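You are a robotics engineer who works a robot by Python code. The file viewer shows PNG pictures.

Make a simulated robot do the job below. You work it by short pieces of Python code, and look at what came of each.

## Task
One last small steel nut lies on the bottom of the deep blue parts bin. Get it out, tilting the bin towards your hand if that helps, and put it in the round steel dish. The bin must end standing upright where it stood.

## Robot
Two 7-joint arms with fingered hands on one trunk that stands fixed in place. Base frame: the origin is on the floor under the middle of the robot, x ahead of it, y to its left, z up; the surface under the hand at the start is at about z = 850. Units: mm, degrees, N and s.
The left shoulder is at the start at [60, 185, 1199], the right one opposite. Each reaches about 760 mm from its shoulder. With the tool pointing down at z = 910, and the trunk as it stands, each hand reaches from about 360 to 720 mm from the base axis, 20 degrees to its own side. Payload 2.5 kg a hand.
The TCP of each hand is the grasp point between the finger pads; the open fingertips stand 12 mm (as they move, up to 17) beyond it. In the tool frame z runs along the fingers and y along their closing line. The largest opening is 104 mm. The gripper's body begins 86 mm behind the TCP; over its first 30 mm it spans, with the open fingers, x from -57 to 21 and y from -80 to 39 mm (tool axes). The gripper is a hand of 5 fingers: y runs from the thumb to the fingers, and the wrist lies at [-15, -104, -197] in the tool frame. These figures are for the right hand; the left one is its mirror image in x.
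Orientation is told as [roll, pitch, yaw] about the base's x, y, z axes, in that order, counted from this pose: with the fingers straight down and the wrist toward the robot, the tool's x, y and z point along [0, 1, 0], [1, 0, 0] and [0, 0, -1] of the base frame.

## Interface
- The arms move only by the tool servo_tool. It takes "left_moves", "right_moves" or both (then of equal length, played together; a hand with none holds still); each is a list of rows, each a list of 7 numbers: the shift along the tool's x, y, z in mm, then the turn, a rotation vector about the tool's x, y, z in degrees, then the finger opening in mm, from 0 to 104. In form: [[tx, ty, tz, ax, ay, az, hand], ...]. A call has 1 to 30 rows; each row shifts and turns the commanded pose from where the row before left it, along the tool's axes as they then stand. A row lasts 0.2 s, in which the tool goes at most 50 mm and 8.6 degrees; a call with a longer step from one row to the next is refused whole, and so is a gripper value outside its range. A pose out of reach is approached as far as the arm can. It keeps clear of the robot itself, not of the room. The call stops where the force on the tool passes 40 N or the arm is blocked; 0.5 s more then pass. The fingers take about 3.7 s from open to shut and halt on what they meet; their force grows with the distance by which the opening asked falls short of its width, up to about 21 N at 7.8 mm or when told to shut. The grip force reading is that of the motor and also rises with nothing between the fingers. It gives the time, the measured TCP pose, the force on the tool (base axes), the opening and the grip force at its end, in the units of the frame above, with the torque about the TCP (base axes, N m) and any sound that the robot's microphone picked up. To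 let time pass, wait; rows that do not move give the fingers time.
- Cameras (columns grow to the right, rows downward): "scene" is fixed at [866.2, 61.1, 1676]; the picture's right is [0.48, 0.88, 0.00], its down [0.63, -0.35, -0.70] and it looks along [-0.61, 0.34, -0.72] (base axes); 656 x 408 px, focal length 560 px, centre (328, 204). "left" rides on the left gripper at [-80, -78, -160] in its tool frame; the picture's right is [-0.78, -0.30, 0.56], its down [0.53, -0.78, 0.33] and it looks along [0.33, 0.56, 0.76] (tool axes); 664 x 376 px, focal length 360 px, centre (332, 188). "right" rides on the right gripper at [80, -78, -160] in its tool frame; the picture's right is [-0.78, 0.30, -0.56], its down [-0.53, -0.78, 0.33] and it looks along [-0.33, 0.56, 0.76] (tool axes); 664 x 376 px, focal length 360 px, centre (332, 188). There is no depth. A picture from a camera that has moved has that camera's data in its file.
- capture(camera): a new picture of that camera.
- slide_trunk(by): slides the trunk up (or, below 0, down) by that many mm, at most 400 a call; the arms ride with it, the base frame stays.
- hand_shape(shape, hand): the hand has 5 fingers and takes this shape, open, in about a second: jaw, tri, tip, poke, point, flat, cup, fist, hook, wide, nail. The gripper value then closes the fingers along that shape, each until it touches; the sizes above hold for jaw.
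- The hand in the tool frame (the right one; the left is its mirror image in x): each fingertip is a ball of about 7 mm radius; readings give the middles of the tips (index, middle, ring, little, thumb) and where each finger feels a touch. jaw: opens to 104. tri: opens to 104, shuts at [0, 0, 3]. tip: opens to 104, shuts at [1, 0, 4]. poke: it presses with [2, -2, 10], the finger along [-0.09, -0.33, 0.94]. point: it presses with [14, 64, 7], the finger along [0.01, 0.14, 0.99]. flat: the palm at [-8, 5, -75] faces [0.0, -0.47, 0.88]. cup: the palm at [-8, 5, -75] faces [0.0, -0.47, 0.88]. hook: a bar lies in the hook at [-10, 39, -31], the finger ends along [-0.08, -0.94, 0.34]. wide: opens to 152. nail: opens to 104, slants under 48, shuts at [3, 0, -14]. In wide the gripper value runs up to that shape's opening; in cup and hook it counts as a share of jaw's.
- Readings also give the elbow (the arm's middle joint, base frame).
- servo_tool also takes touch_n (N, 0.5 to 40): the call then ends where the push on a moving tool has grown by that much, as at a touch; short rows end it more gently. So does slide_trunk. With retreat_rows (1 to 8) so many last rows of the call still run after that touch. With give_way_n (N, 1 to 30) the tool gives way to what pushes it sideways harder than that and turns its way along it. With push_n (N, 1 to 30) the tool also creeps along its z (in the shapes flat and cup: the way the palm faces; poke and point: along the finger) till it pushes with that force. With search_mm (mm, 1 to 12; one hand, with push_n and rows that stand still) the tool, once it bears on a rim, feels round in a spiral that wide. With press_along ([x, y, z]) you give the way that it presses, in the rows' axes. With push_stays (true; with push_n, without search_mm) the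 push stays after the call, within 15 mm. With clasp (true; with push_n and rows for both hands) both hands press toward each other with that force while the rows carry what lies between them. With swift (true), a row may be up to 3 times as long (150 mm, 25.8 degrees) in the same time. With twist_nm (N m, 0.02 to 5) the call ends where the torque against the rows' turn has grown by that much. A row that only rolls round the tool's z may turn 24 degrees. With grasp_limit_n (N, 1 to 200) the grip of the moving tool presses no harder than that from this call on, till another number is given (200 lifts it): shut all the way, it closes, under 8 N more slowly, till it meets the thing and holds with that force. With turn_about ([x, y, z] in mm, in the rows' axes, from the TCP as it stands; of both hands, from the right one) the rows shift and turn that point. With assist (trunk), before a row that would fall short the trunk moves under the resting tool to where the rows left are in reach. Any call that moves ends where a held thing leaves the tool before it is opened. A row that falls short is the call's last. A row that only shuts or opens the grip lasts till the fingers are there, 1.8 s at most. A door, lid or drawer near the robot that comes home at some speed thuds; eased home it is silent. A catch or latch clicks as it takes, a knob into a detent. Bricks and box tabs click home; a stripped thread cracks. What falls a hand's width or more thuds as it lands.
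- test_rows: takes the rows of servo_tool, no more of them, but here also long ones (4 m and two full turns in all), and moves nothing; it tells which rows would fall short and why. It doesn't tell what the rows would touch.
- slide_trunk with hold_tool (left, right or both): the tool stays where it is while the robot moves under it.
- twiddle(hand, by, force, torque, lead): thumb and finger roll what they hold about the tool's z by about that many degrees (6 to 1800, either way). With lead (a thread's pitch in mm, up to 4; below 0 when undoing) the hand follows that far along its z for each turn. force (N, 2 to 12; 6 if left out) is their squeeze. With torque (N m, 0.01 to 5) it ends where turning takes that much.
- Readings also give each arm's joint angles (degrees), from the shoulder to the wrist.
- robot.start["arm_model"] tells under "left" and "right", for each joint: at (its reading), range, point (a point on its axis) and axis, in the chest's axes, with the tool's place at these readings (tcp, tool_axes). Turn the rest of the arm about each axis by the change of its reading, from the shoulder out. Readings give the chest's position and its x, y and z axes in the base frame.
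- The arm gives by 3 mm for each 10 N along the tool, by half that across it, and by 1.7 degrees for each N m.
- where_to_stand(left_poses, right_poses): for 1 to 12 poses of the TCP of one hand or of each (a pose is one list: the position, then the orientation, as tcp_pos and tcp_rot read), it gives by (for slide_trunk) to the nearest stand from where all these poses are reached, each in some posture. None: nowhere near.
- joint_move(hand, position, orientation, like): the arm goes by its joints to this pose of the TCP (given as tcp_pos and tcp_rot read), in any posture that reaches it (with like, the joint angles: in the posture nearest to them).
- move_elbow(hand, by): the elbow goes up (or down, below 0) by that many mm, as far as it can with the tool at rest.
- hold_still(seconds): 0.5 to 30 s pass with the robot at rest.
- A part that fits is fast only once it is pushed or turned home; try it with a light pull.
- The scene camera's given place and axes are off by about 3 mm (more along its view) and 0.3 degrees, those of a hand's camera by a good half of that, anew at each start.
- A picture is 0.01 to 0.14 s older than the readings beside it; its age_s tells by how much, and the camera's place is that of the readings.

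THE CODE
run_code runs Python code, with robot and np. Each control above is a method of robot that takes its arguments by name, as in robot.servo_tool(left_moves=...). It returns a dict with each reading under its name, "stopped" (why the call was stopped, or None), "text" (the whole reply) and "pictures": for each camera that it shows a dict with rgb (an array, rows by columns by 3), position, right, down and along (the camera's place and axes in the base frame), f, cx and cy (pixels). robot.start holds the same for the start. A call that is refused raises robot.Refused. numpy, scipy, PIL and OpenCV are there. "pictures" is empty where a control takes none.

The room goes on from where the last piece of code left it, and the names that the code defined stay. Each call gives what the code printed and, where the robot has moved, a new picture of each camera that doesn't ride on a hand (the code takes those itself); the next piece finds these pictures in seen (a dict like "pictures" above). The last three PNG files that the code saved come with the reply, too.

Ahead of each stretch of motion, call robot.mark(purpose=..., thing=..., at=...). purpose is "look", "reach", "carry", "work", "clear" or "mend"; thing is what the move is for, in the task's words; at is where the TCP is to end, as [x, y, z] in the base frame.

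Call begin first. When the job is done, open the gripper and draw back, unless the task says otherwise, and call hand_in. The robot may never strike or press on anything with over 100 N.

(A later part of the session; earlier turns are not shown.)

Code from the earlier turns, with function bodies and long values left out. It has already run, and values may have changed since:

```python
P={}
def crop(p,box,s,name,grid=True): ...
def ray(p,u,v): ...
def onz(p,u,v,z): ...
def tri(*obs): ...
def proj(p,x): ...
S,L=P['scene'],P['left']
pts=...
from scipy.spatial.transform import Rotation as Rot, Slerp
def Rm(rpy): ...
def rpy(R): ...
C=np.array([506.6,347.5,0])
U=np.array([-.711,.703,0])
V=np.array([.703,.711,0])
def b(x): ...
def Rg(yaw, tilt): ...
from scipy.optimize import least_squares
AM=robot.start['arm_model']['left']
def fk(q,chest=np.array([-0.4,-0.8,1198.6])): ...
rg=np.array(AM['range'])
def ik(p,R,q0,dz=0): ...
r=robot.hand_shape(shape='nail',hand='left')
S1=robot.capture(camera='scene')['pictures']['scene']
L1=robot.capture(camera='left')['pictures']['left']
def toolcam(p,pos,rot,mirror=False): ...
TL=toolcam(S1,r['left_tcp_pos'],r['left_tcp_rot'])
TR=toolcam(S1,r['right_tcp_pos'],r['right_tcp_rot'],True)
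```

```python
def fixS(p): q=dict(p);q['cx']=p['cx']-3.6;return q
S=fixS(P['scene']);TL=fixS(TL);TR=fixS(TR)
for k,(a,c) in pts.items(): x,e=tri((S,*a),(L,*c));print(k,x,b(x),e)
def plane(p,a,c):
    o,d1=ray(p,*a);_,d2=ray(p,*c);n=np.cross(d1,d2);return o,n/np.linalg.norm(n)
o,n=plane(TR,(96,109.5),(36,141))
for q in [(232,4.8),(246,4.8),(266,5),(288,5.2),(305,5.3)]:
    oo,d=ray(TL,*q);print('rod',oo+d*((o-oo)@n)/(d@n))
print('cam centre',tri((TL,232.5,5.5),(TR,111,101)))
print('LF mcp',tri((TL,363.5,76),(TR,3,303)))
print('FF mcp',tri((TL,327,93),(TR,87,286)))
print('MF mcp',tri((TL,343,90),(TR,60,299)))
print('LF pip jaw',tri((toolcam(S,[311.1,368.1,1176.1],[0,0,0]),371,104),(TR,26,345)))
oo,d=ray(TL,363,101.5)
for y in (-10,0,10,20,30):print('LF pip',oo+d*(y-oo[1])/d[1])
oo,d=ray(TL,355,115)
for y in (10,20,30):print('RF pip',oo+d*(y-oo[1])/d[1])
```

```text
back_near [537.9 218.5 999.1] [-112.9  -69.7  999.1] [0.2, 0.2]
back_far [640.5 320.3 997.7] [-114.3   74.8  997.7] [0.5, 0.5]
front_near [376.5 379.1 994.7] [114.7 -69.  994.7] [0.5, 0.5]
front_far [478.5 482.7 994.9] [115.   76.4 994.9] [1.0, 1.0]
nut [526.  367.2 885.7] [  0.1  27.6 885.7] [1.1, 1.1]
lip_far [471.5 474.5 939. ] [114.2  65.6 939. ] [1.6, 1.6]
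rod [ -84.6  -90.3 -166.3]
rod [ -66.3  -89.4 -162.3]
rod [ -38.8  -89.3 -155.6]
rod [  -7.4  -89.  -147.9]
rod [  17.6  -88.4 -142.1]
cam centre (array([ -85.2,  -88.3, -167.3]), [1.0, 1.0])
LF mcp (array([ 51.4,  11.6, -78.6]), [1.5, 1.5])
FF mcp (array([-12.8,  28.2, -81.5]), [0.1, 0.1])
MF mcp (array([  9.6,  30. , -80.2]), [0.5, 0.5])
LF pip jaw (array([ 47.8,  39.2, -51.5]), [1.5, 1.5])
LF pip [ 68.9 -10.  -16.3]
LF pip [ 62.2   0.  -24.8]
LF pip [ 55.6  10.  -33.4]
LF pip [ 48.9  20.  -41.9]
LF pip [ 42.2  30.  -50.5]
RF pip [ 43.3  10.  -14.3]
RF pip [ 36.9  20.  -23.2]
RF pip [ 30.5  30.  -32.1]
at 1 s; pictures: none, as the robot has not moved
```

```python
H={'LFmcp':([48,8,-77],10),'LFpip':([46,21,-40],9),'LFdip':([41,0,-37],8),'palm1':([46,-15,-100],11),'palm2':([42,-40,-115],12),'col1':([15,-55,-132],33),'col2':([15,-71,-153],33),'wr':([15,-104,-197],45),'cam':([-85,-87,-170],19)}
for i,s in enumerate(np.linspace(0,1,12)):H[f'rod{i}']=(np.array([15,-75,-150])*(1-s)+s*np.array([-85,-87,-169]),4.5)
def boxd(p,lo,hi): return np.linalg.norm(np.maximum(0,np.maximum(np.array(lo)-p,p-np.array(hi))))
W=[([-115,72.4,870],[115,76,998]),([-115,-71,870],[115,-67,998]),([111,-70,870],[116,76,941]),([111,-70,870],[116,-58,998]),([111,64,870],[116,76,998]),([-115,-70,870],[-100,76,998])]
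def clr(p,R): return sorted((round(min(boxd(b(p+R@np.array(c)),*w) for w in W)-rr,1),k) for k,(c,rr) in H.items())
for yaw in (-50,-55,-60,-65,-70):
    for t in (10,13,16,19):
        R=Rg(yaw,t);p=C+V*25.5+[0,0,883]-R@np.array([-3,0,-14]);print(yaw,t,[(float(a),k) for a,k in clr(p,R)[:4]])
def rows_from(st,poses):
    p=np.array(st['left_tcp_pos']);R=Rm(st['left_tcp_rot']);out=[]
    for pp,RR,w in poses:
        out.append([*map(float,R.T@(pp-p)),*map(float,Rot.from_matrix(R.T@RR).as_rotvec(degrees=True)),float(w)]);p,R=pp,RR
    return out
def path(st,ctrl,R1,n,w0,w1,ease=True,rspan=(0,1)):
    from math import comb
    cp=[np.array(st['left_tcp_pos'])]+[np.array(c,float) for c in ctrl];m=len(cp)-1
    sl=Slerp([0,1],Rot.from_matrix([Rm(st['left_tcp_rot']),R1]));out=[]
    for i in range(1,n+1):
        t=i/n;s=(1-np.cos(np.pi*t))/2 if ease else t
        out.append((sum(comb(m,k)*s**k*(1-s)**(m-k)*cp[k] for k in range(m+1)),sl(np.clip((s-rspan[0])/(rspan[1]-rspan[0]),0,1)).as_matrix(),w0+(w1-w0)*t))
    return out
st=r
RG=Rg(-61,14)
hov=C+V*12+[0,0,960]
ps=path(st,[[420,365,1176],hov+[0,0,170],hov],RG,18,28,28,rspan=(0,.8))
for p,R,w in ps: print(p,rpy(R),clr(p,R)[0])
RW=rows_from(st,ps)
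gp=C+V*25.5+[0,0,883]-RG@np.array([-3,0,-14])
print(robot.test_rows(left_moves=rows_from(st,ps+[(gp,RG,28)]))['text'])
```

```text
-50 10 [(-3.7, 'LFpip'), (-1.4, 'LFmcp'), (-0.2, 'LFdip'), (1.4, 'palm1')]
-50 13 [(-1.9, 'LFpip'), (1.4, 'LFdip'), (2.3, 'LFmcp'), (3.9, 'cam')]
-50 16 [(0.1, 'LFpip'), (3.1, 'LFdip'), (3.6, 'cam'), (6.2, 'LFmcp')]
-50 19 [(2.1, 'LFpip'), (5.0, 'LFdip'), (6.3, 'cam'), (6.9, 'rod8')]
-55 10 [(-1.3, 'LFpip'), (-0.2, 'LFmcp'), (0.3, 'LFdip'), (0.7, 'palm1')]
-55 13 [(0.5, 'LFpip'), (1.9, 'LFdip'), (3.5, 'cam'), (3.6, 'LFmcp')]
-55 16 [(0.3, 'cam'), (2.4, 'LFpip'), (3.6, 'LFdip'), (7.4, 'LFmcp')]
-55 19 [(0.4, 'cam'), (4.4, 'LFpip'), (5.5, 'LFdip'), (8.3, 'rod9')]
-60 10 [(-0.7, 'palm2'), (0.4, 'palm1'), (1.1, 'LFdip'), (1.4, 'LFpip')]
-60 13 [(2.7, 'LFdip'), (3.1, 'LFpip'), (5.0, 'palm2'), (5.2, 'LFmcp')]
-60 16 [(0.5, 'cam'), (4.5, 'LFdip'), (5.0, 'LFpip'), (9.0, 'LFmcp')]
-60 19 [(-3.0, 'cam'), (6.3, 'LFdip'), (6.9, 'LFpip'), (9.9, 'rod10')]
-65 10 [(-2.8, 'palm2'), (-0.2, 'col1'), (0.5, 'palm1'), (2.3, 'LFdip')]
-65 13 [(3.0, 'palm2'), (3.9, 'LFdip'), (5.4, 'palm1'), (6.1, 'LFpip')]
-65 16 [(3.1, 'cam'), (5.6, 'LFdip'), (7.9, 'LFpip'), (8.8, 'palm2')]
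-65 19 [(-1.7, 'cam'), (7.4, 'LFdip'), (9.8, 'LFpip'), (11.9, 'rod11')]
-70 10 [(-4.5, 'palm2'), (-3.6, 'col1'), (0.9, 'palm1'), (3.7, 'LFdip')]
-70 13 [(1.3, 'palm2'), (2.8, 'col1'), (5.3, 'LFdip'), (5.8, 'palm1')]
-70 16 [(6.3, 'cam'), (7.0, 'LFdip'), (7.2, 'palm2'), (9.2, 'col1')]
-70 19 [(1.5, 'cam'), (8.8, 'LFdip'), (13.0, 'LFpip'), (13.2, 'palm2')]
[ 313.5  368.  1176.1] [ 0.  -0.  -0.6] (np.float64(215.4), 'LFpip')
[ 320.8  367.8 1176. ] [ 0.4 -0.1 -2.3] (np.float64(214.1), 'LFpip')
[ 332.7  367.4 1175.4] [ 1.1 -0.3 -5.1] (np.float64(212.1), 'LFpip')
[ 348.5  366.8 1174.1] [ 2.  -0.4 -8.9] (np.float64(209.1), 'LFdip')
[ 367.6  366.  1171.2] [  3.2  -0.4 -13.6] (np.float64(205.1), 'LFdip')
[ 388.9  364.9 1166.2] [  4.5  -0.4 -19. ] (np.float64(201.4), 'LFdip')
[ 411.2  363.7 1158.3] [  5.9  -0.2 -25. ] (np.float64(197.6), 'LFdip')
[ 433.2  362.3 1147. ] [  7.4   0.2 -31.4] (np.float64(192.4), 'LFdip')
[ 453.9  360.9 1131.8] [  8.9   0.7 -37.9] (np.float64(180.4), 'LFdip')
[ 472.1  359.6 1112.7] [ 10.4   1.5 -44.5] (np.float64(159.6), 'LFdip')
[ 487.1  358.4 1090.3] [ 11.7   2.3 -50.9] (np.float64(136.3), 'LFdip')
[ 498.5  357.5 1065.5] [ 12.8   3.3 -56.8] (np.float64(111.6), 'LFdip')
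[ 506.4  356.8 1039.7] [ 13.5   3.9 -60.5] (np.float64(86.5), 'LFdip')
[ 511.3  356.4 1014.7] [ 13.5   3.9 -60.5] (np.float64(62.6), 'LFdip')
[513.8 356.1 992.5] [ 13.5   3.9 -60.5] (np.float64(43.2), 'LFdip')
[514.8 356.1 975. ] [ 13.5   3.9 -60.5] (np.float64(30.6), 'LFdip')
[515.  356.  963.9] [ 13.5   3.9 -60.5] (np.float64(25.2), 'LFdip')
[515. 356. 960.] [ 13.5   3.9 -60.5] (np.float64(24.0), 'LFdip')
left hand would fall short: row 19 (row 19: joint 1, 5 at its end (1 is at the shoulder); short by 53.0 mm and 0.0 degrees; another posture of the arm reaches the last pose; with assist the robot looks for a place from which the rows are in reach)
left fingertips at the last pose, as now bent (base frame): [[559.0, 321.0, 864.0], [529.0, 370.0, 914.0], [539.0, 381.0, 926.0], [547.0, 386.0, 934.0], [501.0, 422.0, 873.0]]
at 1 s; pictures: scene
```

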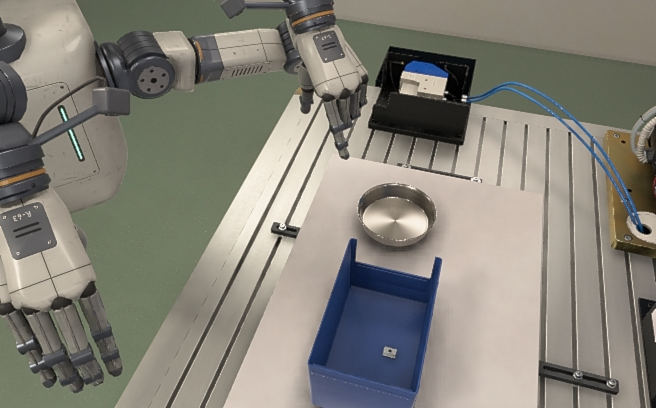

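```python
dish=onz(S,395.4,220.6,876);print(dish,b(dish))
RG=Rg(-63,14.5)
gp=C+V*25.5+[0,0,883]-RG@np.array([-3,0,-14])
for dz in (70,100,130):
    D=np.array([0,0,dz])
    ps=path(st,[[420,365,1176],hov+[0,0,130]+D,hov+D],RG,16,28,28,rspan=(0,.8))
    ex=[(gp+D-[0,0,8],RG,28),(hov+D,RG,28),(hov+D+[-20,20,70],RG,28),(dish+D+[0,0,100],Rg(-45,5),28),(dish+D-[0,0,10],Rg(-45,5),28)]
    print(dz,min(clr(p-D,R)[0] for p,R,w in ps),robot.test_rows(left_moves=rows_from(st,ps+ex))['text'])
```

```text
[293.3 533.5 876. ] [282.4 -17.7 876. ]
70 (np.float64(24.9), 'LFdip') left hand would fall short: row 17 (row 17: joint 1, 5 at its end (1 is at the shoulder); short by 5.0 mm and 0.0 degrees; another posture of the arm reaches the last pose; with assist the robot looks for a place from which the rows are in reach)
left fingertips at the last pose, as now bent (base frame): [[335.0, 494.0, 934.0], [295.0, 541.0, 979.0], [302.0, 555.0, 989.0], [309.0, 563.0, 996.0], [252.0, 577.0, 935.0]]
100 (np.float64(24.9), 'LFdip') every row is in reach
left fingertips at the last pose, as now bent (base frame): [[335.0, 494.0, 964.0], [295.0, 541.0, 1009.0], [302.0, 555.0, 1019.0], [309.0, 563.0, 1026.0], [252.0, 577.0, 965.0]]
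130 (np.float64(24.9), 'LFdip') every row is in reach
left fingertips at the last pose, as now bent (base frame): [[334.0, 494.0, 994.0], [295.0, 541.0, 1040.0], [302.0, 555.0, 1049.0], [309.0, 563.0, 1056.0], [252.0, 577.0, 995.0]]
at 1 s; pictures: scene
```

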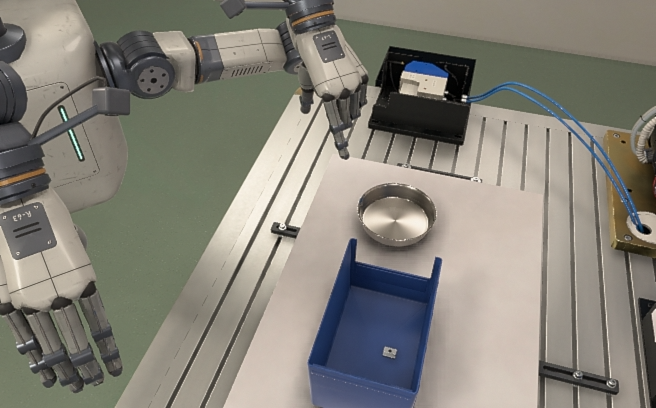

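```python
def show(r):
    print({k[5:] if k.startswith('left_') else k:v for k,v in r.items() if k.startswith('left_') or k in('stopped','time','chest position') or 'sound' in k})
robot.mark(purpose="reach",thing="small steel nut",at=[float(x) for x in gp.round()])
st=robot.slide_trunk(by=-110);show(st)
z0=st['left_tcp_pos'][2]
ps=path(st,[[440,365,z0+5],hov+[0,0,115],hov],RG,16,28,28,rspan=(0,.8))
tipc=min(min(boxd(b(p+R@np.array(c)),*w) for w in W for c in([0,58,3],[0,-60,2],[0,0,3]))-8 for p,R,_ in ps)
hc=min(clr(p,R)[0] for p,R,w in ps);print(tipc,hc)
if tipc>15 and hc[0]>15:
    st=robot.servo_tool(left_moves=rows_from(st,ps));show(st)
    L2=robot.capture(camera='left')['pictures']['left'];crop(L2,(0,0,664,376),2,'b.png',False)
    S2=fixS(robot.capture(camera='scene')['pictures']['scene']);crop(S2,(260,130,480,408),4,'a.png')
```

```text
{'stopped': None, 'time': 2.9, 'tcp_pos': [311.2, 368.3, 1067.4], 'tcp_rot': [-0.1, 0.0, 0.0], 'wrist_force': [-0.7, -0.8, 0.3], 'wrist_torque': [-0.02, -0.01, 0.02], 'width': 104.1, 'finger_force': 0.0, 'shape': 'nail', 'fingertips': [[0.0, 58.1, 2.5], [9.3, -3.2, -47.0], [24.6, -6.9, -55.0], [36.2, -8.6, -61.8], [-0.8, -60.0, 1.5]], 'joint angles': [-3.8, 79.5, 58.3, 119.0, 91.2, -108.8, 21.0], 'elbow': [68.5, 456.2, 1052.6], 'chest position': [0.4, 0.2, 1087.2]}
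33.64220132565672 (np.float64(24.9), 'LFdip')
{'stopped': None, 'time': 6.4, 'tcp_pos': [514.0, 356.7, 960.4], 'tcp_rot': [13.9, 4.4, -62.5], 'wrist_force': [-0.5, 0.8, 0.2], 'wrist_torque': [-0.01, -0.01, -0.03], 'width': 28.7, 'finger_force': 0.0, 'shape': 'nail', 'fingertips': [[-1.9, 20.6, -14.7], [8.4, -4.3, -47.0], [24.6, -6.9, -55.0], [36.8, -7.6, -62.5], [-2.3, -22.0, -14.8]], 'joint angles': [-53.4, 119.2, 48.7, 69.9, 133.5, -62.6, -71.5], 'elbow': [184.9, 413.0, 1165.5], 'chest position': [0.4, 0.3, 1087.2]}
at 6 s; pictures: scene, b.png, a.png
```

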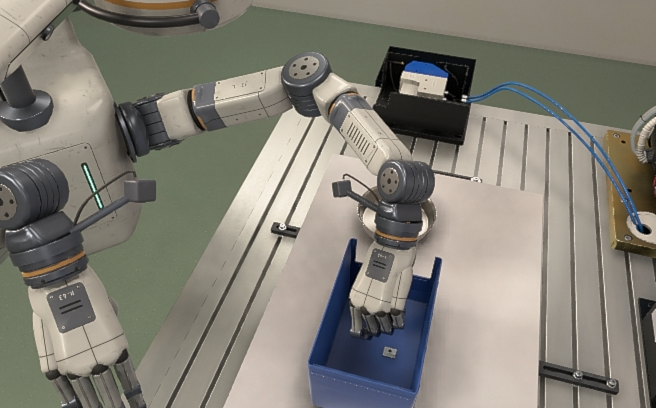

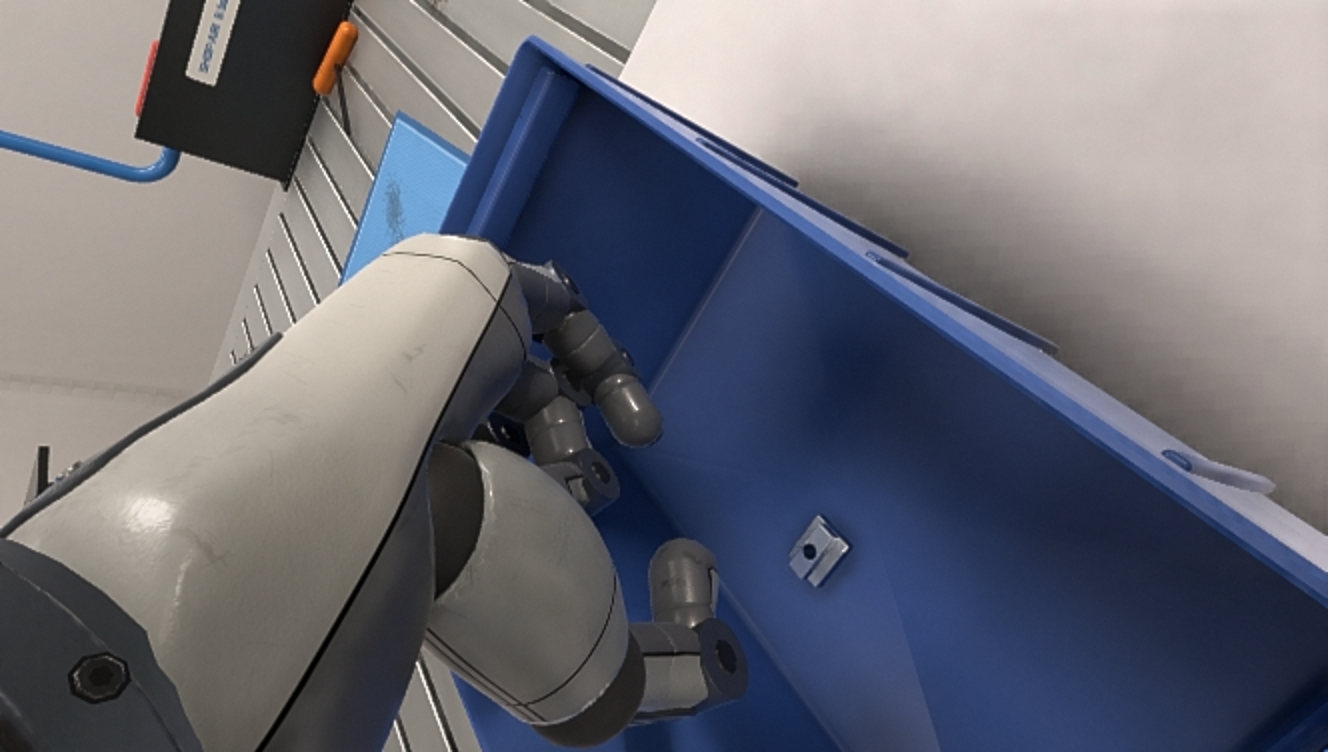

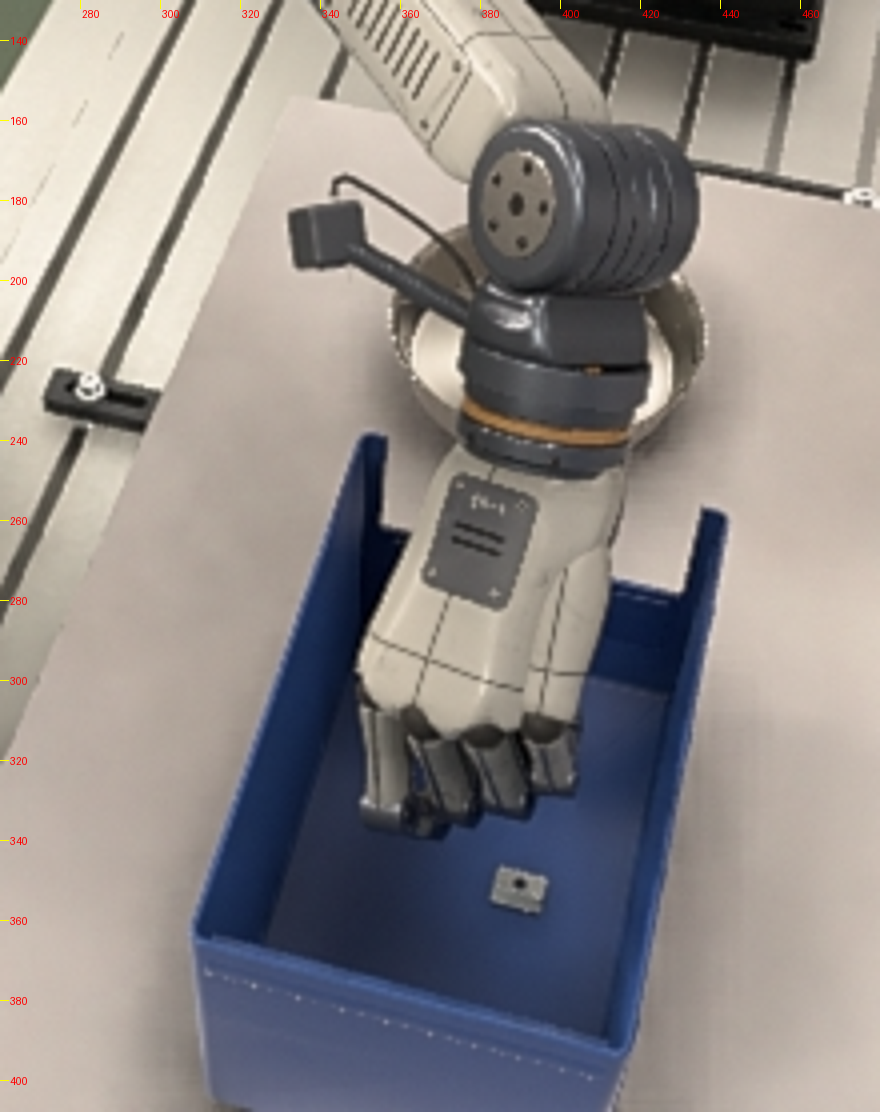

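```python
crop(L2,(385,248,435,302),18,'c.png')
x,e=tri((L2,404.8,275.7),(L,401.5,164),(S,390,350.8));print('nut3',x,b(x),e)
x,e=tri((L2,404.8,275.7),(L,401.5,164));print('nutLL',x,b(x),e)
x,e=tri((L2,404.8,275.7),(S,390,350.8));print('nutLS',x,b(x),e)
x,e=tri((L2,265.5,18),(L,468.25,43.25),(S,308.6,363));print('corner',x,b(x),e)
for q in [(365,302),(410,365)]:print('far floor edge',b(onz(L2,*q,876)))
for q in [(378,105),(328,190)]:print('back floor edge',b(onz(L2,*q,876)))
for q in [(500,178),(500,184),(660,287),(660,298)]:print('near rim',b(onz(L2,*q,997)))
T2=toolcam(L2,st['left_tcp_pos'],st['left_tcp_rot']);print([proj(T2,t) for t in st['left_fingertips']])
p=np.array(st['left_tcp_pos']);R=Rm(st['left_tcp_rot'])
for k in['LFmcp','LFpip','LFdip','palm1','palm2','col1','col2','cam']:
    c=p+R@np.array(H[k][0]);print(k,b(c),'v max',round(b(c)[1]+H[k][1],1),proj(S2,c))
for k,q,z in[('pip',(404,327),1010),('mcp',(405,308),1047),('palm',(412,280),1080),('heel',(417,250),1105),('collar',(422,222),1125)]:print(k,b(onz(S2,*q,z)))
print(b(p),b(gp))
crop(L2,(270,130,390,370),4,'b.png')
```

```text
nut3 [525.7 368.3 884.4] [  1.   28.2 884.4] [1.7, 1.2, 1.8]
nutLL [533.3 370.3 873.5] [ -3.   35.  873.5] [0.8, 0.8]
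nutLS [525.2 368.4 883.3] [  1.5  27.9 883.3] [1.5, 1.5]
corner [537.4 218.8 996.6] [-112.4  -69.9  996.6] [2.0, 2.1, 0.7]
far floor edge [-14.2  73.8 876. ]
far floor edge [ 40.2  75.5 876. ]
back floor edge [-108.5  -53.8  876. ]
back floor edge [-108.1   32.8  876. ]
near rim [ 57.8 -69.5 997. ]
near rim [ 58.8 -68.1 997. ]
near rim [ 99.3 -69.3 997. ]
near rim [100.6 -67.5 997. ]
[array([316.5, 214.1]), array([269.9, 252.7]), array([230.8, 272.4]), array([197.4, 284.4]), array([342., 289.])]
LFmcp [ -21.3   34.  1045.8] v max 44.0 [402.5 304.6]
LFpip [ -33.1   37.5 1008.5] v max 46.5 [400.7 327.6]
LFdip [ -11.6   40.1 1006. ] v max 48.1 [405.2 316.1]
palm1 [   1.2   33.4 1069.4] v max 44.4 [406.9 280.7]
palm2 [  26.3   33.6 1084.8] v max 45.6 [411.5 259.2]
col1 [  49.     9.1 1096. ] v max 42.1 [397.3 237.6]
col2 [  64.3    8.7 1117.5] v max 41.7 [400.6 218.8]
cam [ 111.   -82.5 1111.3] v max -63.5 [343.8 186.2]
pip [ -31.8   41.6 1010. ]
mcp [ -26.5   38.2 1047. ]
palm [  -3.9   40.  1080. ]
heel [  27.    38.5 1105. ]
collar [  59.4   37.5 1125. ]
[  1.2  11.7 960.4] [ -0.9  31.8 870.2]
at 6 s; pictures: c.png, b.png
```

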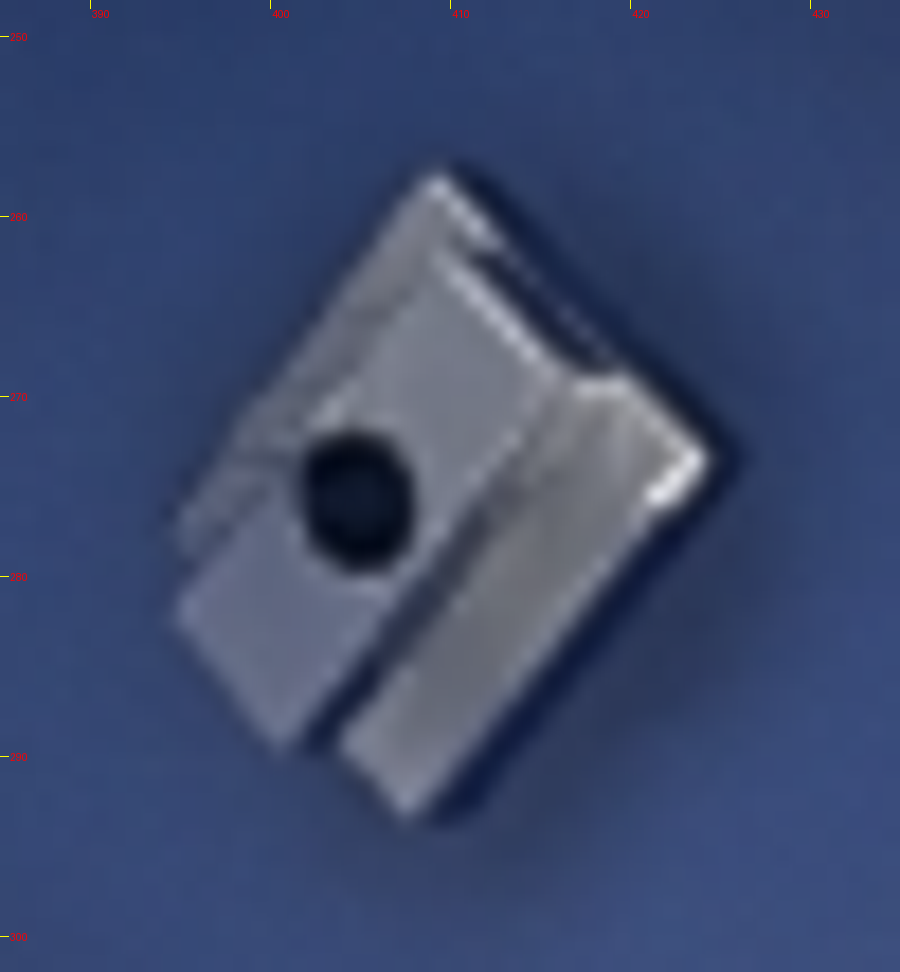

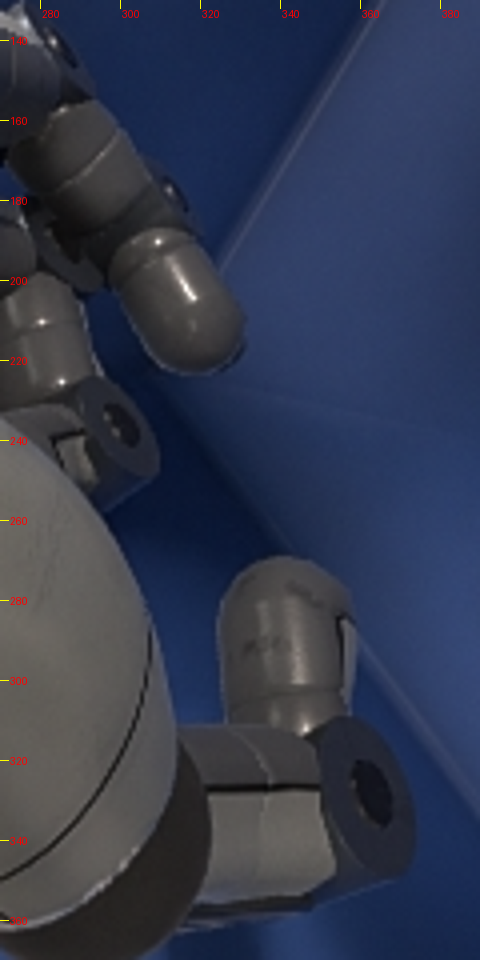

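```python
def adj(p,e):
    A=np.array([p['right'],p['down'],p['along']]).T;A2=A@Rot.from_rotvec(np.radians(e[3:])).as_matrix()
    q=dict(p);q['position']=p['position']+A@e[:3];q['right'],q['down'],q['along']=A2.T;return q
S0=P['scene']
obs={k:[('S',S0,a),('L',L,c)] for k,(a,c) in pts.items() if k!='lip_far'}
obs['nut'].append(('L',L2,(404.8,275.7)));obs['back_near'].append(('L',L2,(265.5,18.5)))
W2=lambda s,t,h='left':np.array(s[h+'_tcp_pos'])+Rm(s[h+'_tcp_rot'])@np.array(t)
known=[('L',L2,(318,210.3),W2(st,st['left_fingertips'][0]),1.5),('L',L2,(341,285),W2(st,st['left_fingertips'][4]),1.5),
('S',S0,(344.5,154),W2(r,r['left_fingertips'][0]),1),('S',S0,(305.5,108.8),W2(r,r['left_fingertips'][4]),1),
('S',S0,(115.3,369.3),W2(r,r['right_fingertips'][0],'right'),1.2),('S',S0,(48.3,380.5),W2(r,r['right_fingertips'][3],'right'),1.2)]
ks=list(obs)
def f(x):
    e={'S':x[:6],'L':x[6:12]};o=[*(x[:6]/[3,3,5,.3,.3,.3]),*(x[6:12]/[1.7,1.7,2.5,.17,.17,.17])]
    for i,k in enumerate(ks):
        for c,p,uv in obs[k]:o+=list((proj(adj(p,e[c]),x[12+3*i:15+3*i])-uv)/((.6 if k=='nut' else 1)*(2 if p is L2 else 1)))
    for c,p,uv,X,s in known:o+=list((proj(adj(p,e[c]),X)-uv)/s)
    return o
x0=np.r_[np.zeros(12),np.concatenate([tri(*[(p,*uv) for c,p,uv in obs[k]])[0] for k in ks])]
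sol=least_squares(f,x0);eS,eL=sol.x[:6],sol.x[6:12];print(eS.round(2).tolist(),eL.round(2).tolist(),sol.cost)
for i,k in enumerate(ks):print(k,b(sol.x[12+3*i:15+3*i]))
La=adj(L2,eL);zn=sol.x[12+3*ks.index('nut')+2]
print('hole L2',b(onz(La,404.8,275.7,zn)))
for q in [(435,172),(712,458),(408,822),(172,530)]:print('fl',b(onz(La,385+q[0]/18,248+q[1]/18,zn-3.5)))
for q in [(440,255),(550,375),(285,755),(175,610)]:print('top',b(onz(La,385+q[0]/18,248+q[1]/18,zn)))
for z in(874,878):print(z,b(onz(La,365,302,z)),b(onz(La,378,105,z)),b(onz(adj(S0,eS),351,285.5,z)),b(onz(adj(L,eL),401,100,z)))
```

```text
[0.81, -1.79, -3.82, -0.04, 0.42, -0.19] [-0.01, 1.3, 0.27, -0.13, -0.09, -0.0] 7.11784399533171
back_near [-111.3  -68.2  995.6]
back_far [-112.7   77.3  995.6]
front_near [116.9 -68.4 993.5]
front_far [117.8  78.5 993.5]
nut [  2.5  30.3 883.2]
hole L2 [  2.8  31.2 883.2]
fl [ -4.3  20.8 879.7]
fl [ 11.4  20.7 879.7]
fl [ 10.7  40.5 879.7]
fl [ -4.2  40.  879.7]
top [ -0.5  21.6 883.2]
top [  5.9  21.6 883.2]
top [  6.7  40.8 883.2]
top [ -0.4  40.4 883.2]
874 [-14.4  77.  874. ] [-109.6  -51.6  874. ] [113.5 -61.7 874. ] [-109.    74.3  874. ]
878 [-12.4  74.3 878. ] [-105.9  -52.   878. ] [110.7 -61.1 878. ] [-106.7   71.6  878. ]
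at 6 s; pictures: none, as the robot has not moved
```

```python
RG=Rm([11.5,1.3,-58])
mid=np.array([-2.3,-0.6,-14.6])
def at(u,v,z,R=None):
    R=RG if R is None else R
    return C+U*u+V*v+[0,0,z]-R@mid
gp=at(3,29,882)
cs=[gp+RG@(T2['position']-1.5*T2['along']+11*i*T2['right']+11*j*T2['down']) for i in(-1,1) for j in(-1,1)]
print('cam corners',[b(c) for c in cs]);print('tips',[b(gp+RG@np.array(st['left_fingertips'][i])) for i in(0,4)])
vm={k:round(float(b(gp+RG@np.array(H[k][0]))[1]+H[k][1]-5),1) for k in['LFmcp','LFpip','LFdip','palm1','palm2','col1']};print(vm)
if max(vm.values())<73 and min(c[2] for c in cs)>997:
    robot.mark(purpose="reach",thing="small steel nut",at=[float(x) for x in gp.round()])
    ps=path(st,[at(3,24,935),at(3,28.5,893)],RG,9,28,28)
    st=robot.servo_tool(left_moves=rows_from(st,ps));show(st)
    L3=robot.capture(camera='left')['pictures']['left'];crop(L3,(250,130,450,376),4,'b.png')
    S3=robot.capture(camera='scene')['pictures']['scene'];crop(S3,(280,190,480,408),5,'a.png')
```

```text
cam corners [array([  87.4,  -58.3, 1021.5]), array([ 101.1,  -41.8, 1017.1]), array([  97.3,  -70.7, 1006.3]), array([ 111.1,  -54.1, 1001.9])]
tips [array([-17.7,  24.5, 881.7]), array([ 23.8,  33.9, 882.7])]
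{'LFmcp': 67.5, 'LFpip': 69.0, 'LFdip': 68.6, 'palm1': 67.3, 'palm2': 67.3, 'col1': 62.6}
{'stopped': None, 'time': 8.5, 'tcp_pos': [530.6, 372.8, 878.0], 'tcp_rot': [11.3, 1.7, -58.0], 'wrist_force': [-0.6, -0.3, -0.2], 'wrist_torque': [0.01, -0.01, 0.01], 'width': 28.7, 'finger_force': 0.1, 'shape': 'nail', 'fingertips': [[-1.9, 20.6, -14.7], [8.4, -4.3, -47.0], [24.6, -6.9, -55.0], [36.8, -7.6, -62.5], [-2.3, -22.0, -14.8]], 'joint angles': [-67.7, 120.9, 47.9, 62.4, 143.8, -53.3, -80.2], 'elbow': [204.9, 410.0, 1133.4], 'chest position': [-0.4, -0.4, 1088.3]}
at 9 s; pictures: scene, b.png, a.png
```

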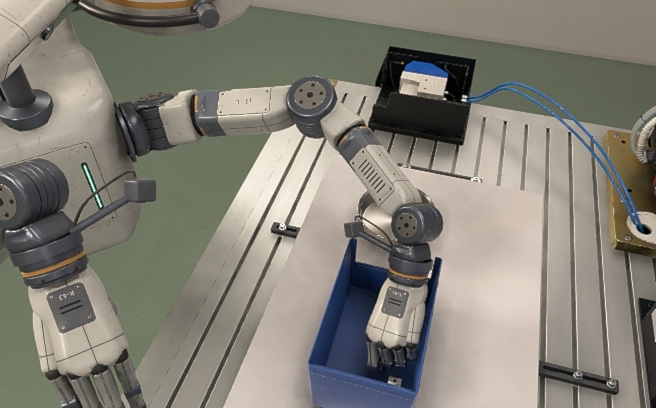

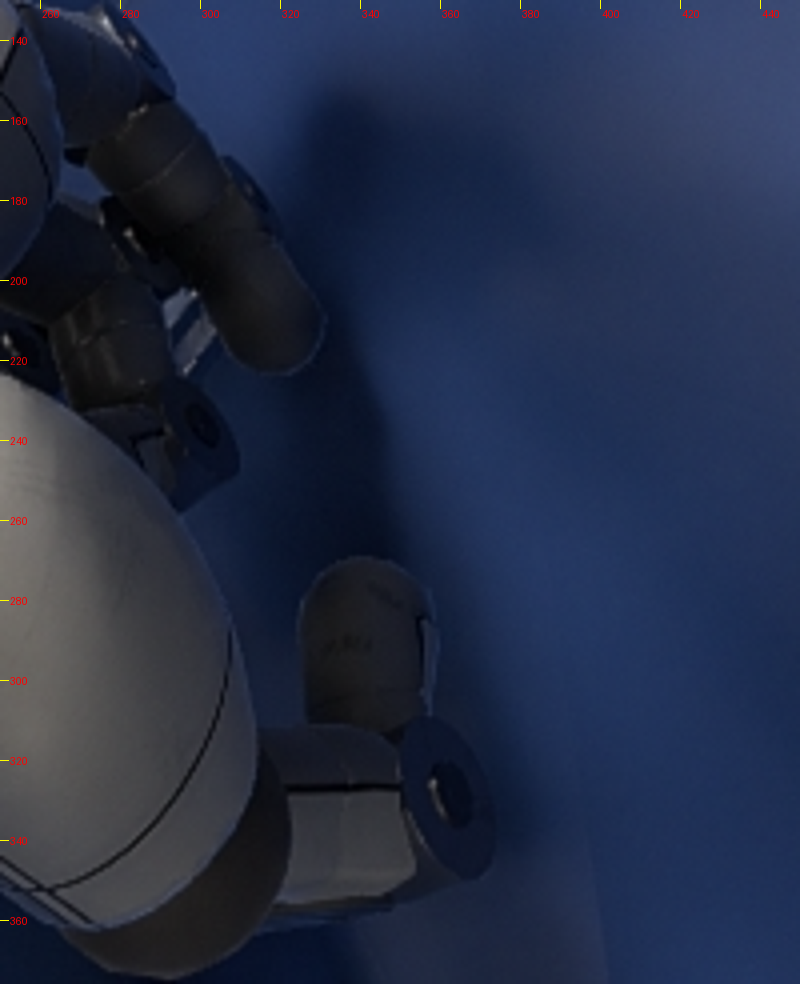

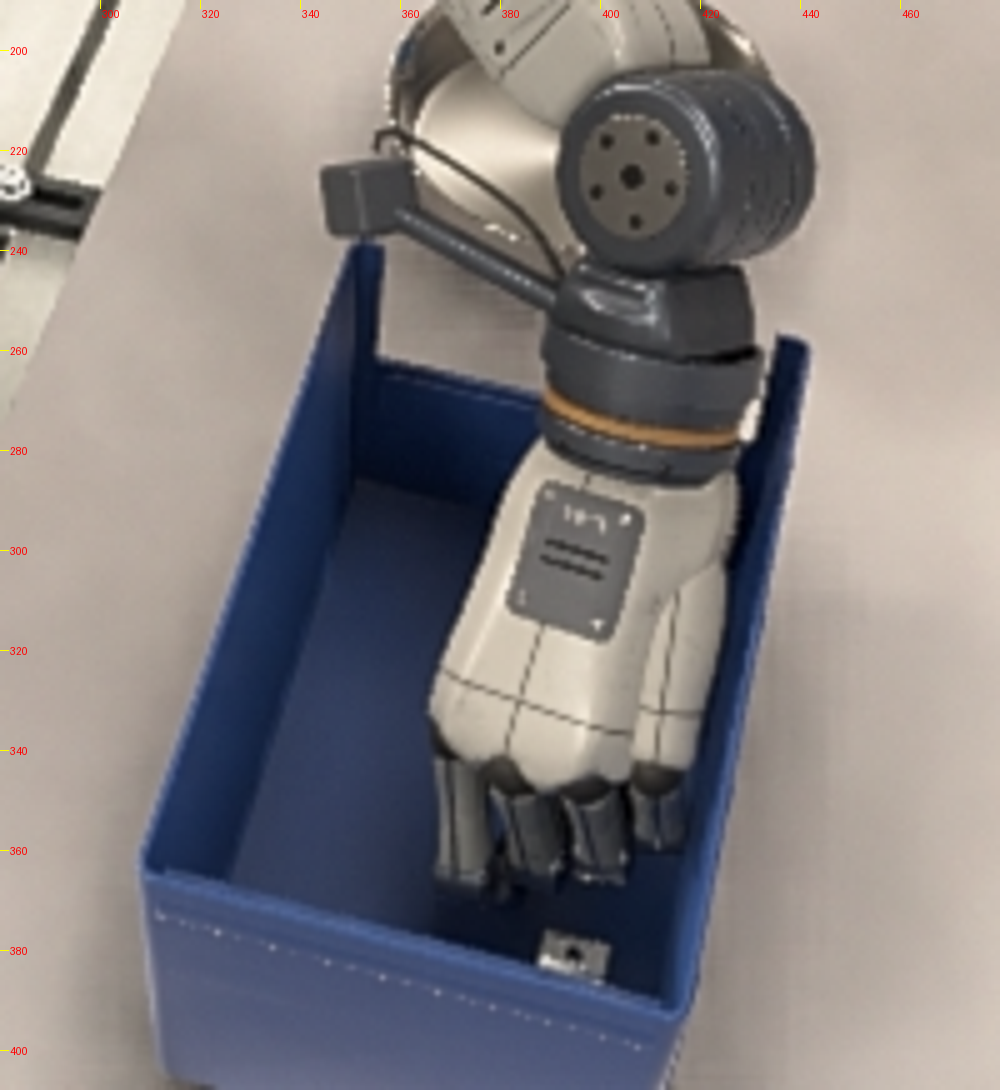

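```python
print(st['text'])
S4=robot.capture(camera='scene')['pictures']['scene'];L4=robot.capture(camera='left')['pictures']['left']
def bright(p,g=.55): q=dict(p);q['rgb']=(255*(p['rgb']/255.)**g).astype(np.uint8);return q
crop(bright(L4),(0,0,664,376),2,'b.png',False);crop(bright(S4,.75),(360,345,430,405),14,'a.png')
d=np.abs(S4['rgb'].astype(int)-S0['rgb']).clip(0,85)*3;crop({'rgb':d.astype(np.uint8)},(280,190,480,408),4,'c.png')
print(b(onz(adj(S4,eS),394.5,380.7,883.2)),b(onz(adj(S4,eS),390,350.8,883.2)))
print([b(W2(st,t)) for t in st['left_fingertips']])
```

```text
time: 8.5
left_tcp_pos: [530.6, 372.8, 878.0]
left_tcp_rot: [11.3, 1.7, -58.0]
left_wrist_force: [-0.6, -0.3, -0.2]
left_wrist_torque: [0.01, -0.01, 0.01]
left_width: 28.7
left_finger_force: 0.1
left_shape: nail
left_fingertips: [[-1.9, 20.6, -14.7], [8.4, -4.3, -47.0], [24.6, -6.9, -55.0], [36.8, -7.6, -62.5], [-2.3, -22.0, -14.8]]
left_joint angles: [-67.7, 120.9, 47.9, 62.4, 143.8, -53.3, -80.2]
left_elbow: [204.9, 410.0, 1133.4]
right_tcp_pos: [505.4, 8.5, 1104.4]
right_tcp_rot: [0.0, 0.0, 0.0]
right_wrist_force: [1.2, 0.4, 0.1]
right_wrist_torque: [-0.02, -0.01, -0.02]
right_width: 103.8
right_finger_force: 0.1
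right_shape: jaw
right_fingertips: [[6.3, 57.6, 3.0], [-11.1, 58.7, 3.9], [-27.9, 59.3, 0.6], [-43.5, 56.8, -19.2], [0.3, -58.8, 1.8]]
right_joint angles: [95.1, 3.2, -47.4, 77.3, 45.4, -115.0, 51.1]
right_elbow: [327.9, -184.4, 1127.7]
left joints allow a turn about the tool's z of: [10.0, -50.0]
trunk travel left (down, up): [-484.0, 456.0]
chest position: [-0.4, -0.4, 1088.3]
chest axes: [[1.0, 0.0, 0.0], [0.0, 1.0, 0.0], [0.0, 0.0, 1.0]]
[-45.8  45.8 883.2] [  1.8  29.3 883.2]
[array([-18.6,  25.4, 891.4]), array([  3.7,  34.6, 925.8]), array([  2.7,  49. , 936.9]), array([  0.6,  59.3, 946.7]), array([ 22.9,  34.8, 892.7])]
at 9 s; pictures: b.png, a.png, c.png
```

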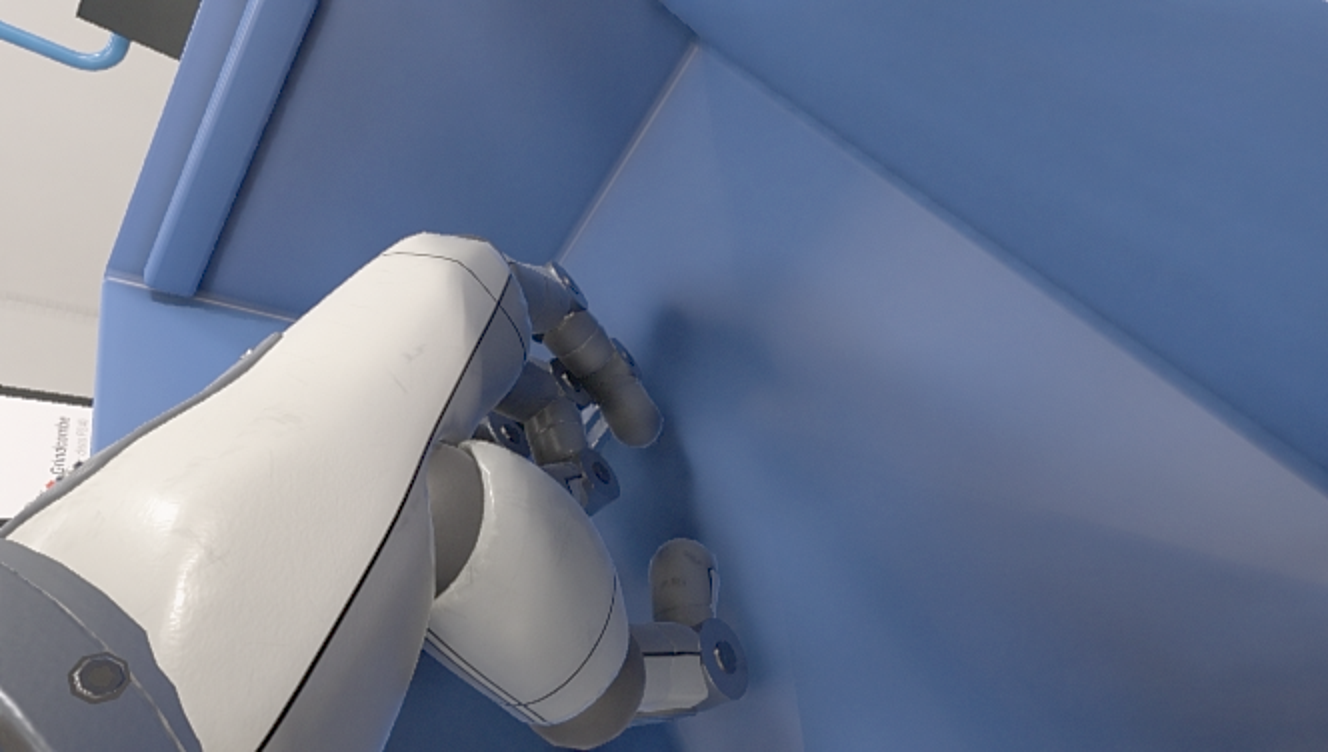

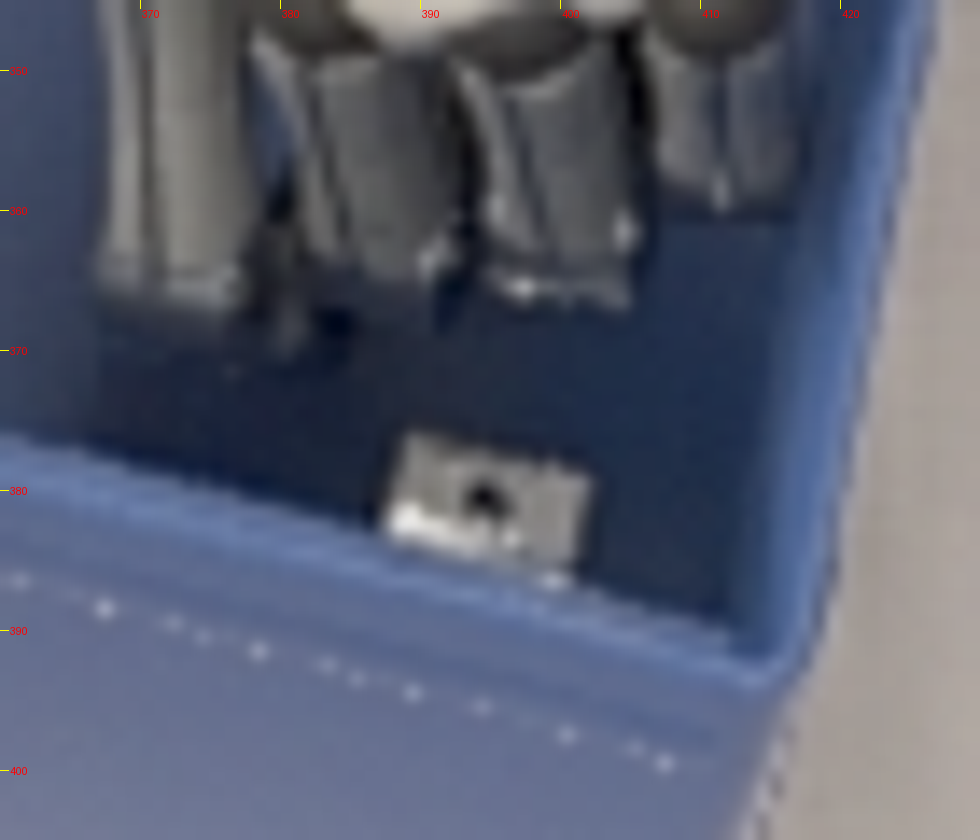

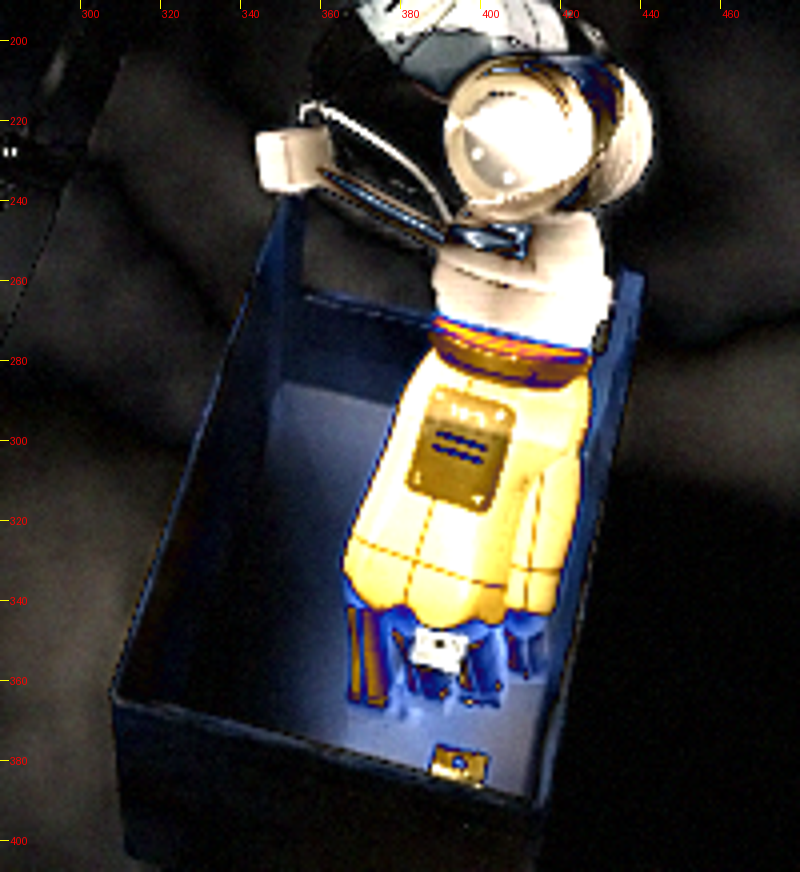

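```python
t1=toolcam(adj(S1,eS),[311.0,368.1,1176.1],[-.1,0,0]);t2=toolcam(adj(S0,eS),[514.0,356.7,960.4],[13.9,4.4,-62.5]);t4=toolcam(adj(S0,eS),st['left_tcp_pos'],st['left_tcp_rot'])
print('LFpip',tri((t1,363,101.5),(t2,398.3,325.5),(t4,411.8,357.5)))
print('RFpip',tri((t1,355,115),(t2,386.8,330.5),(t4,400,363.5)))
print('LFmcp',tri((t1,363.5,77),(t2,397.5,310),(t4,411.5,344)))
print('cam',tri((t1,232.5,5.5),(t2,341.5,188.5),(t4,353.8,229.5)))
o,n=plane(t2,(349,194),(376,208.5))
for q in [(246,4.8),(266,5),(288,5.2),(305,5.3)]:
    oo,d=ray(t1,*q);print('rod',oo+d*((o-oo)@n)/(d@n))
La4=adj(L4,eL);Sa=adj(S4,eS)
for z in (873,876):print('L4 floor corner',b(onz(La4,347.5,21,z)),b(onz(La4,660,245,z)),b(onz(La4,280,128,z)))
x,e=tri((La4,52.5,137),(Sa,417,393),(adj(L,eL),363.75,52));print('back far top',b(x),e)
N=onz(Sa,394.6,380.7,883.2)+U*.7+V*1;print(b(N),proj(La4,N))
print(b(onz(Sa,389,376,882)),b(onz(Sa,402.2,378.9,882)))
crop(bright(L4),(270,180,340,240),14,'a.png')
```

```text
LFpip (array([ 46.8,  22.5, -48.4]), [1.9, 0.6, 1.9])
RFpip (array([ 30.4,  30.4, -35.9]), [1.2, 1.1, 1.1])
LFmcp (array([ 49. ,  19.7, -83.2]), [0.7, 1.8, 1.7])
cam (array([ -85.8,  -84.5, -170.1]), [0.1, 0.5, 0.5])
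rod [ -70.2  -78.  -170.3]
rod [ -44.2  -75.4 -165.2]
rod [ -14.7  -72.3 -159.4]
rod [   8.8  -69.9 -154.8]
L4 floor corner [-110.9  -61.5  873. ] [ 86.5 -59.7 873. ] [-111.2   23.9  873. ]
L4 floor corner [-106.6  -61.4  876. ] [ 86.8 -59.6 876. ] [-106.9   22.3  876. ]
back far top [-112.6   77.5  995.2] [0.3, 0.2, 0.3]
[-45.1  46.9 883.2] [287.  209.4]
[-39.9  36.2 882. ] [-39.1  56.5 882. ]
at 9 s; pictures: a.png
```

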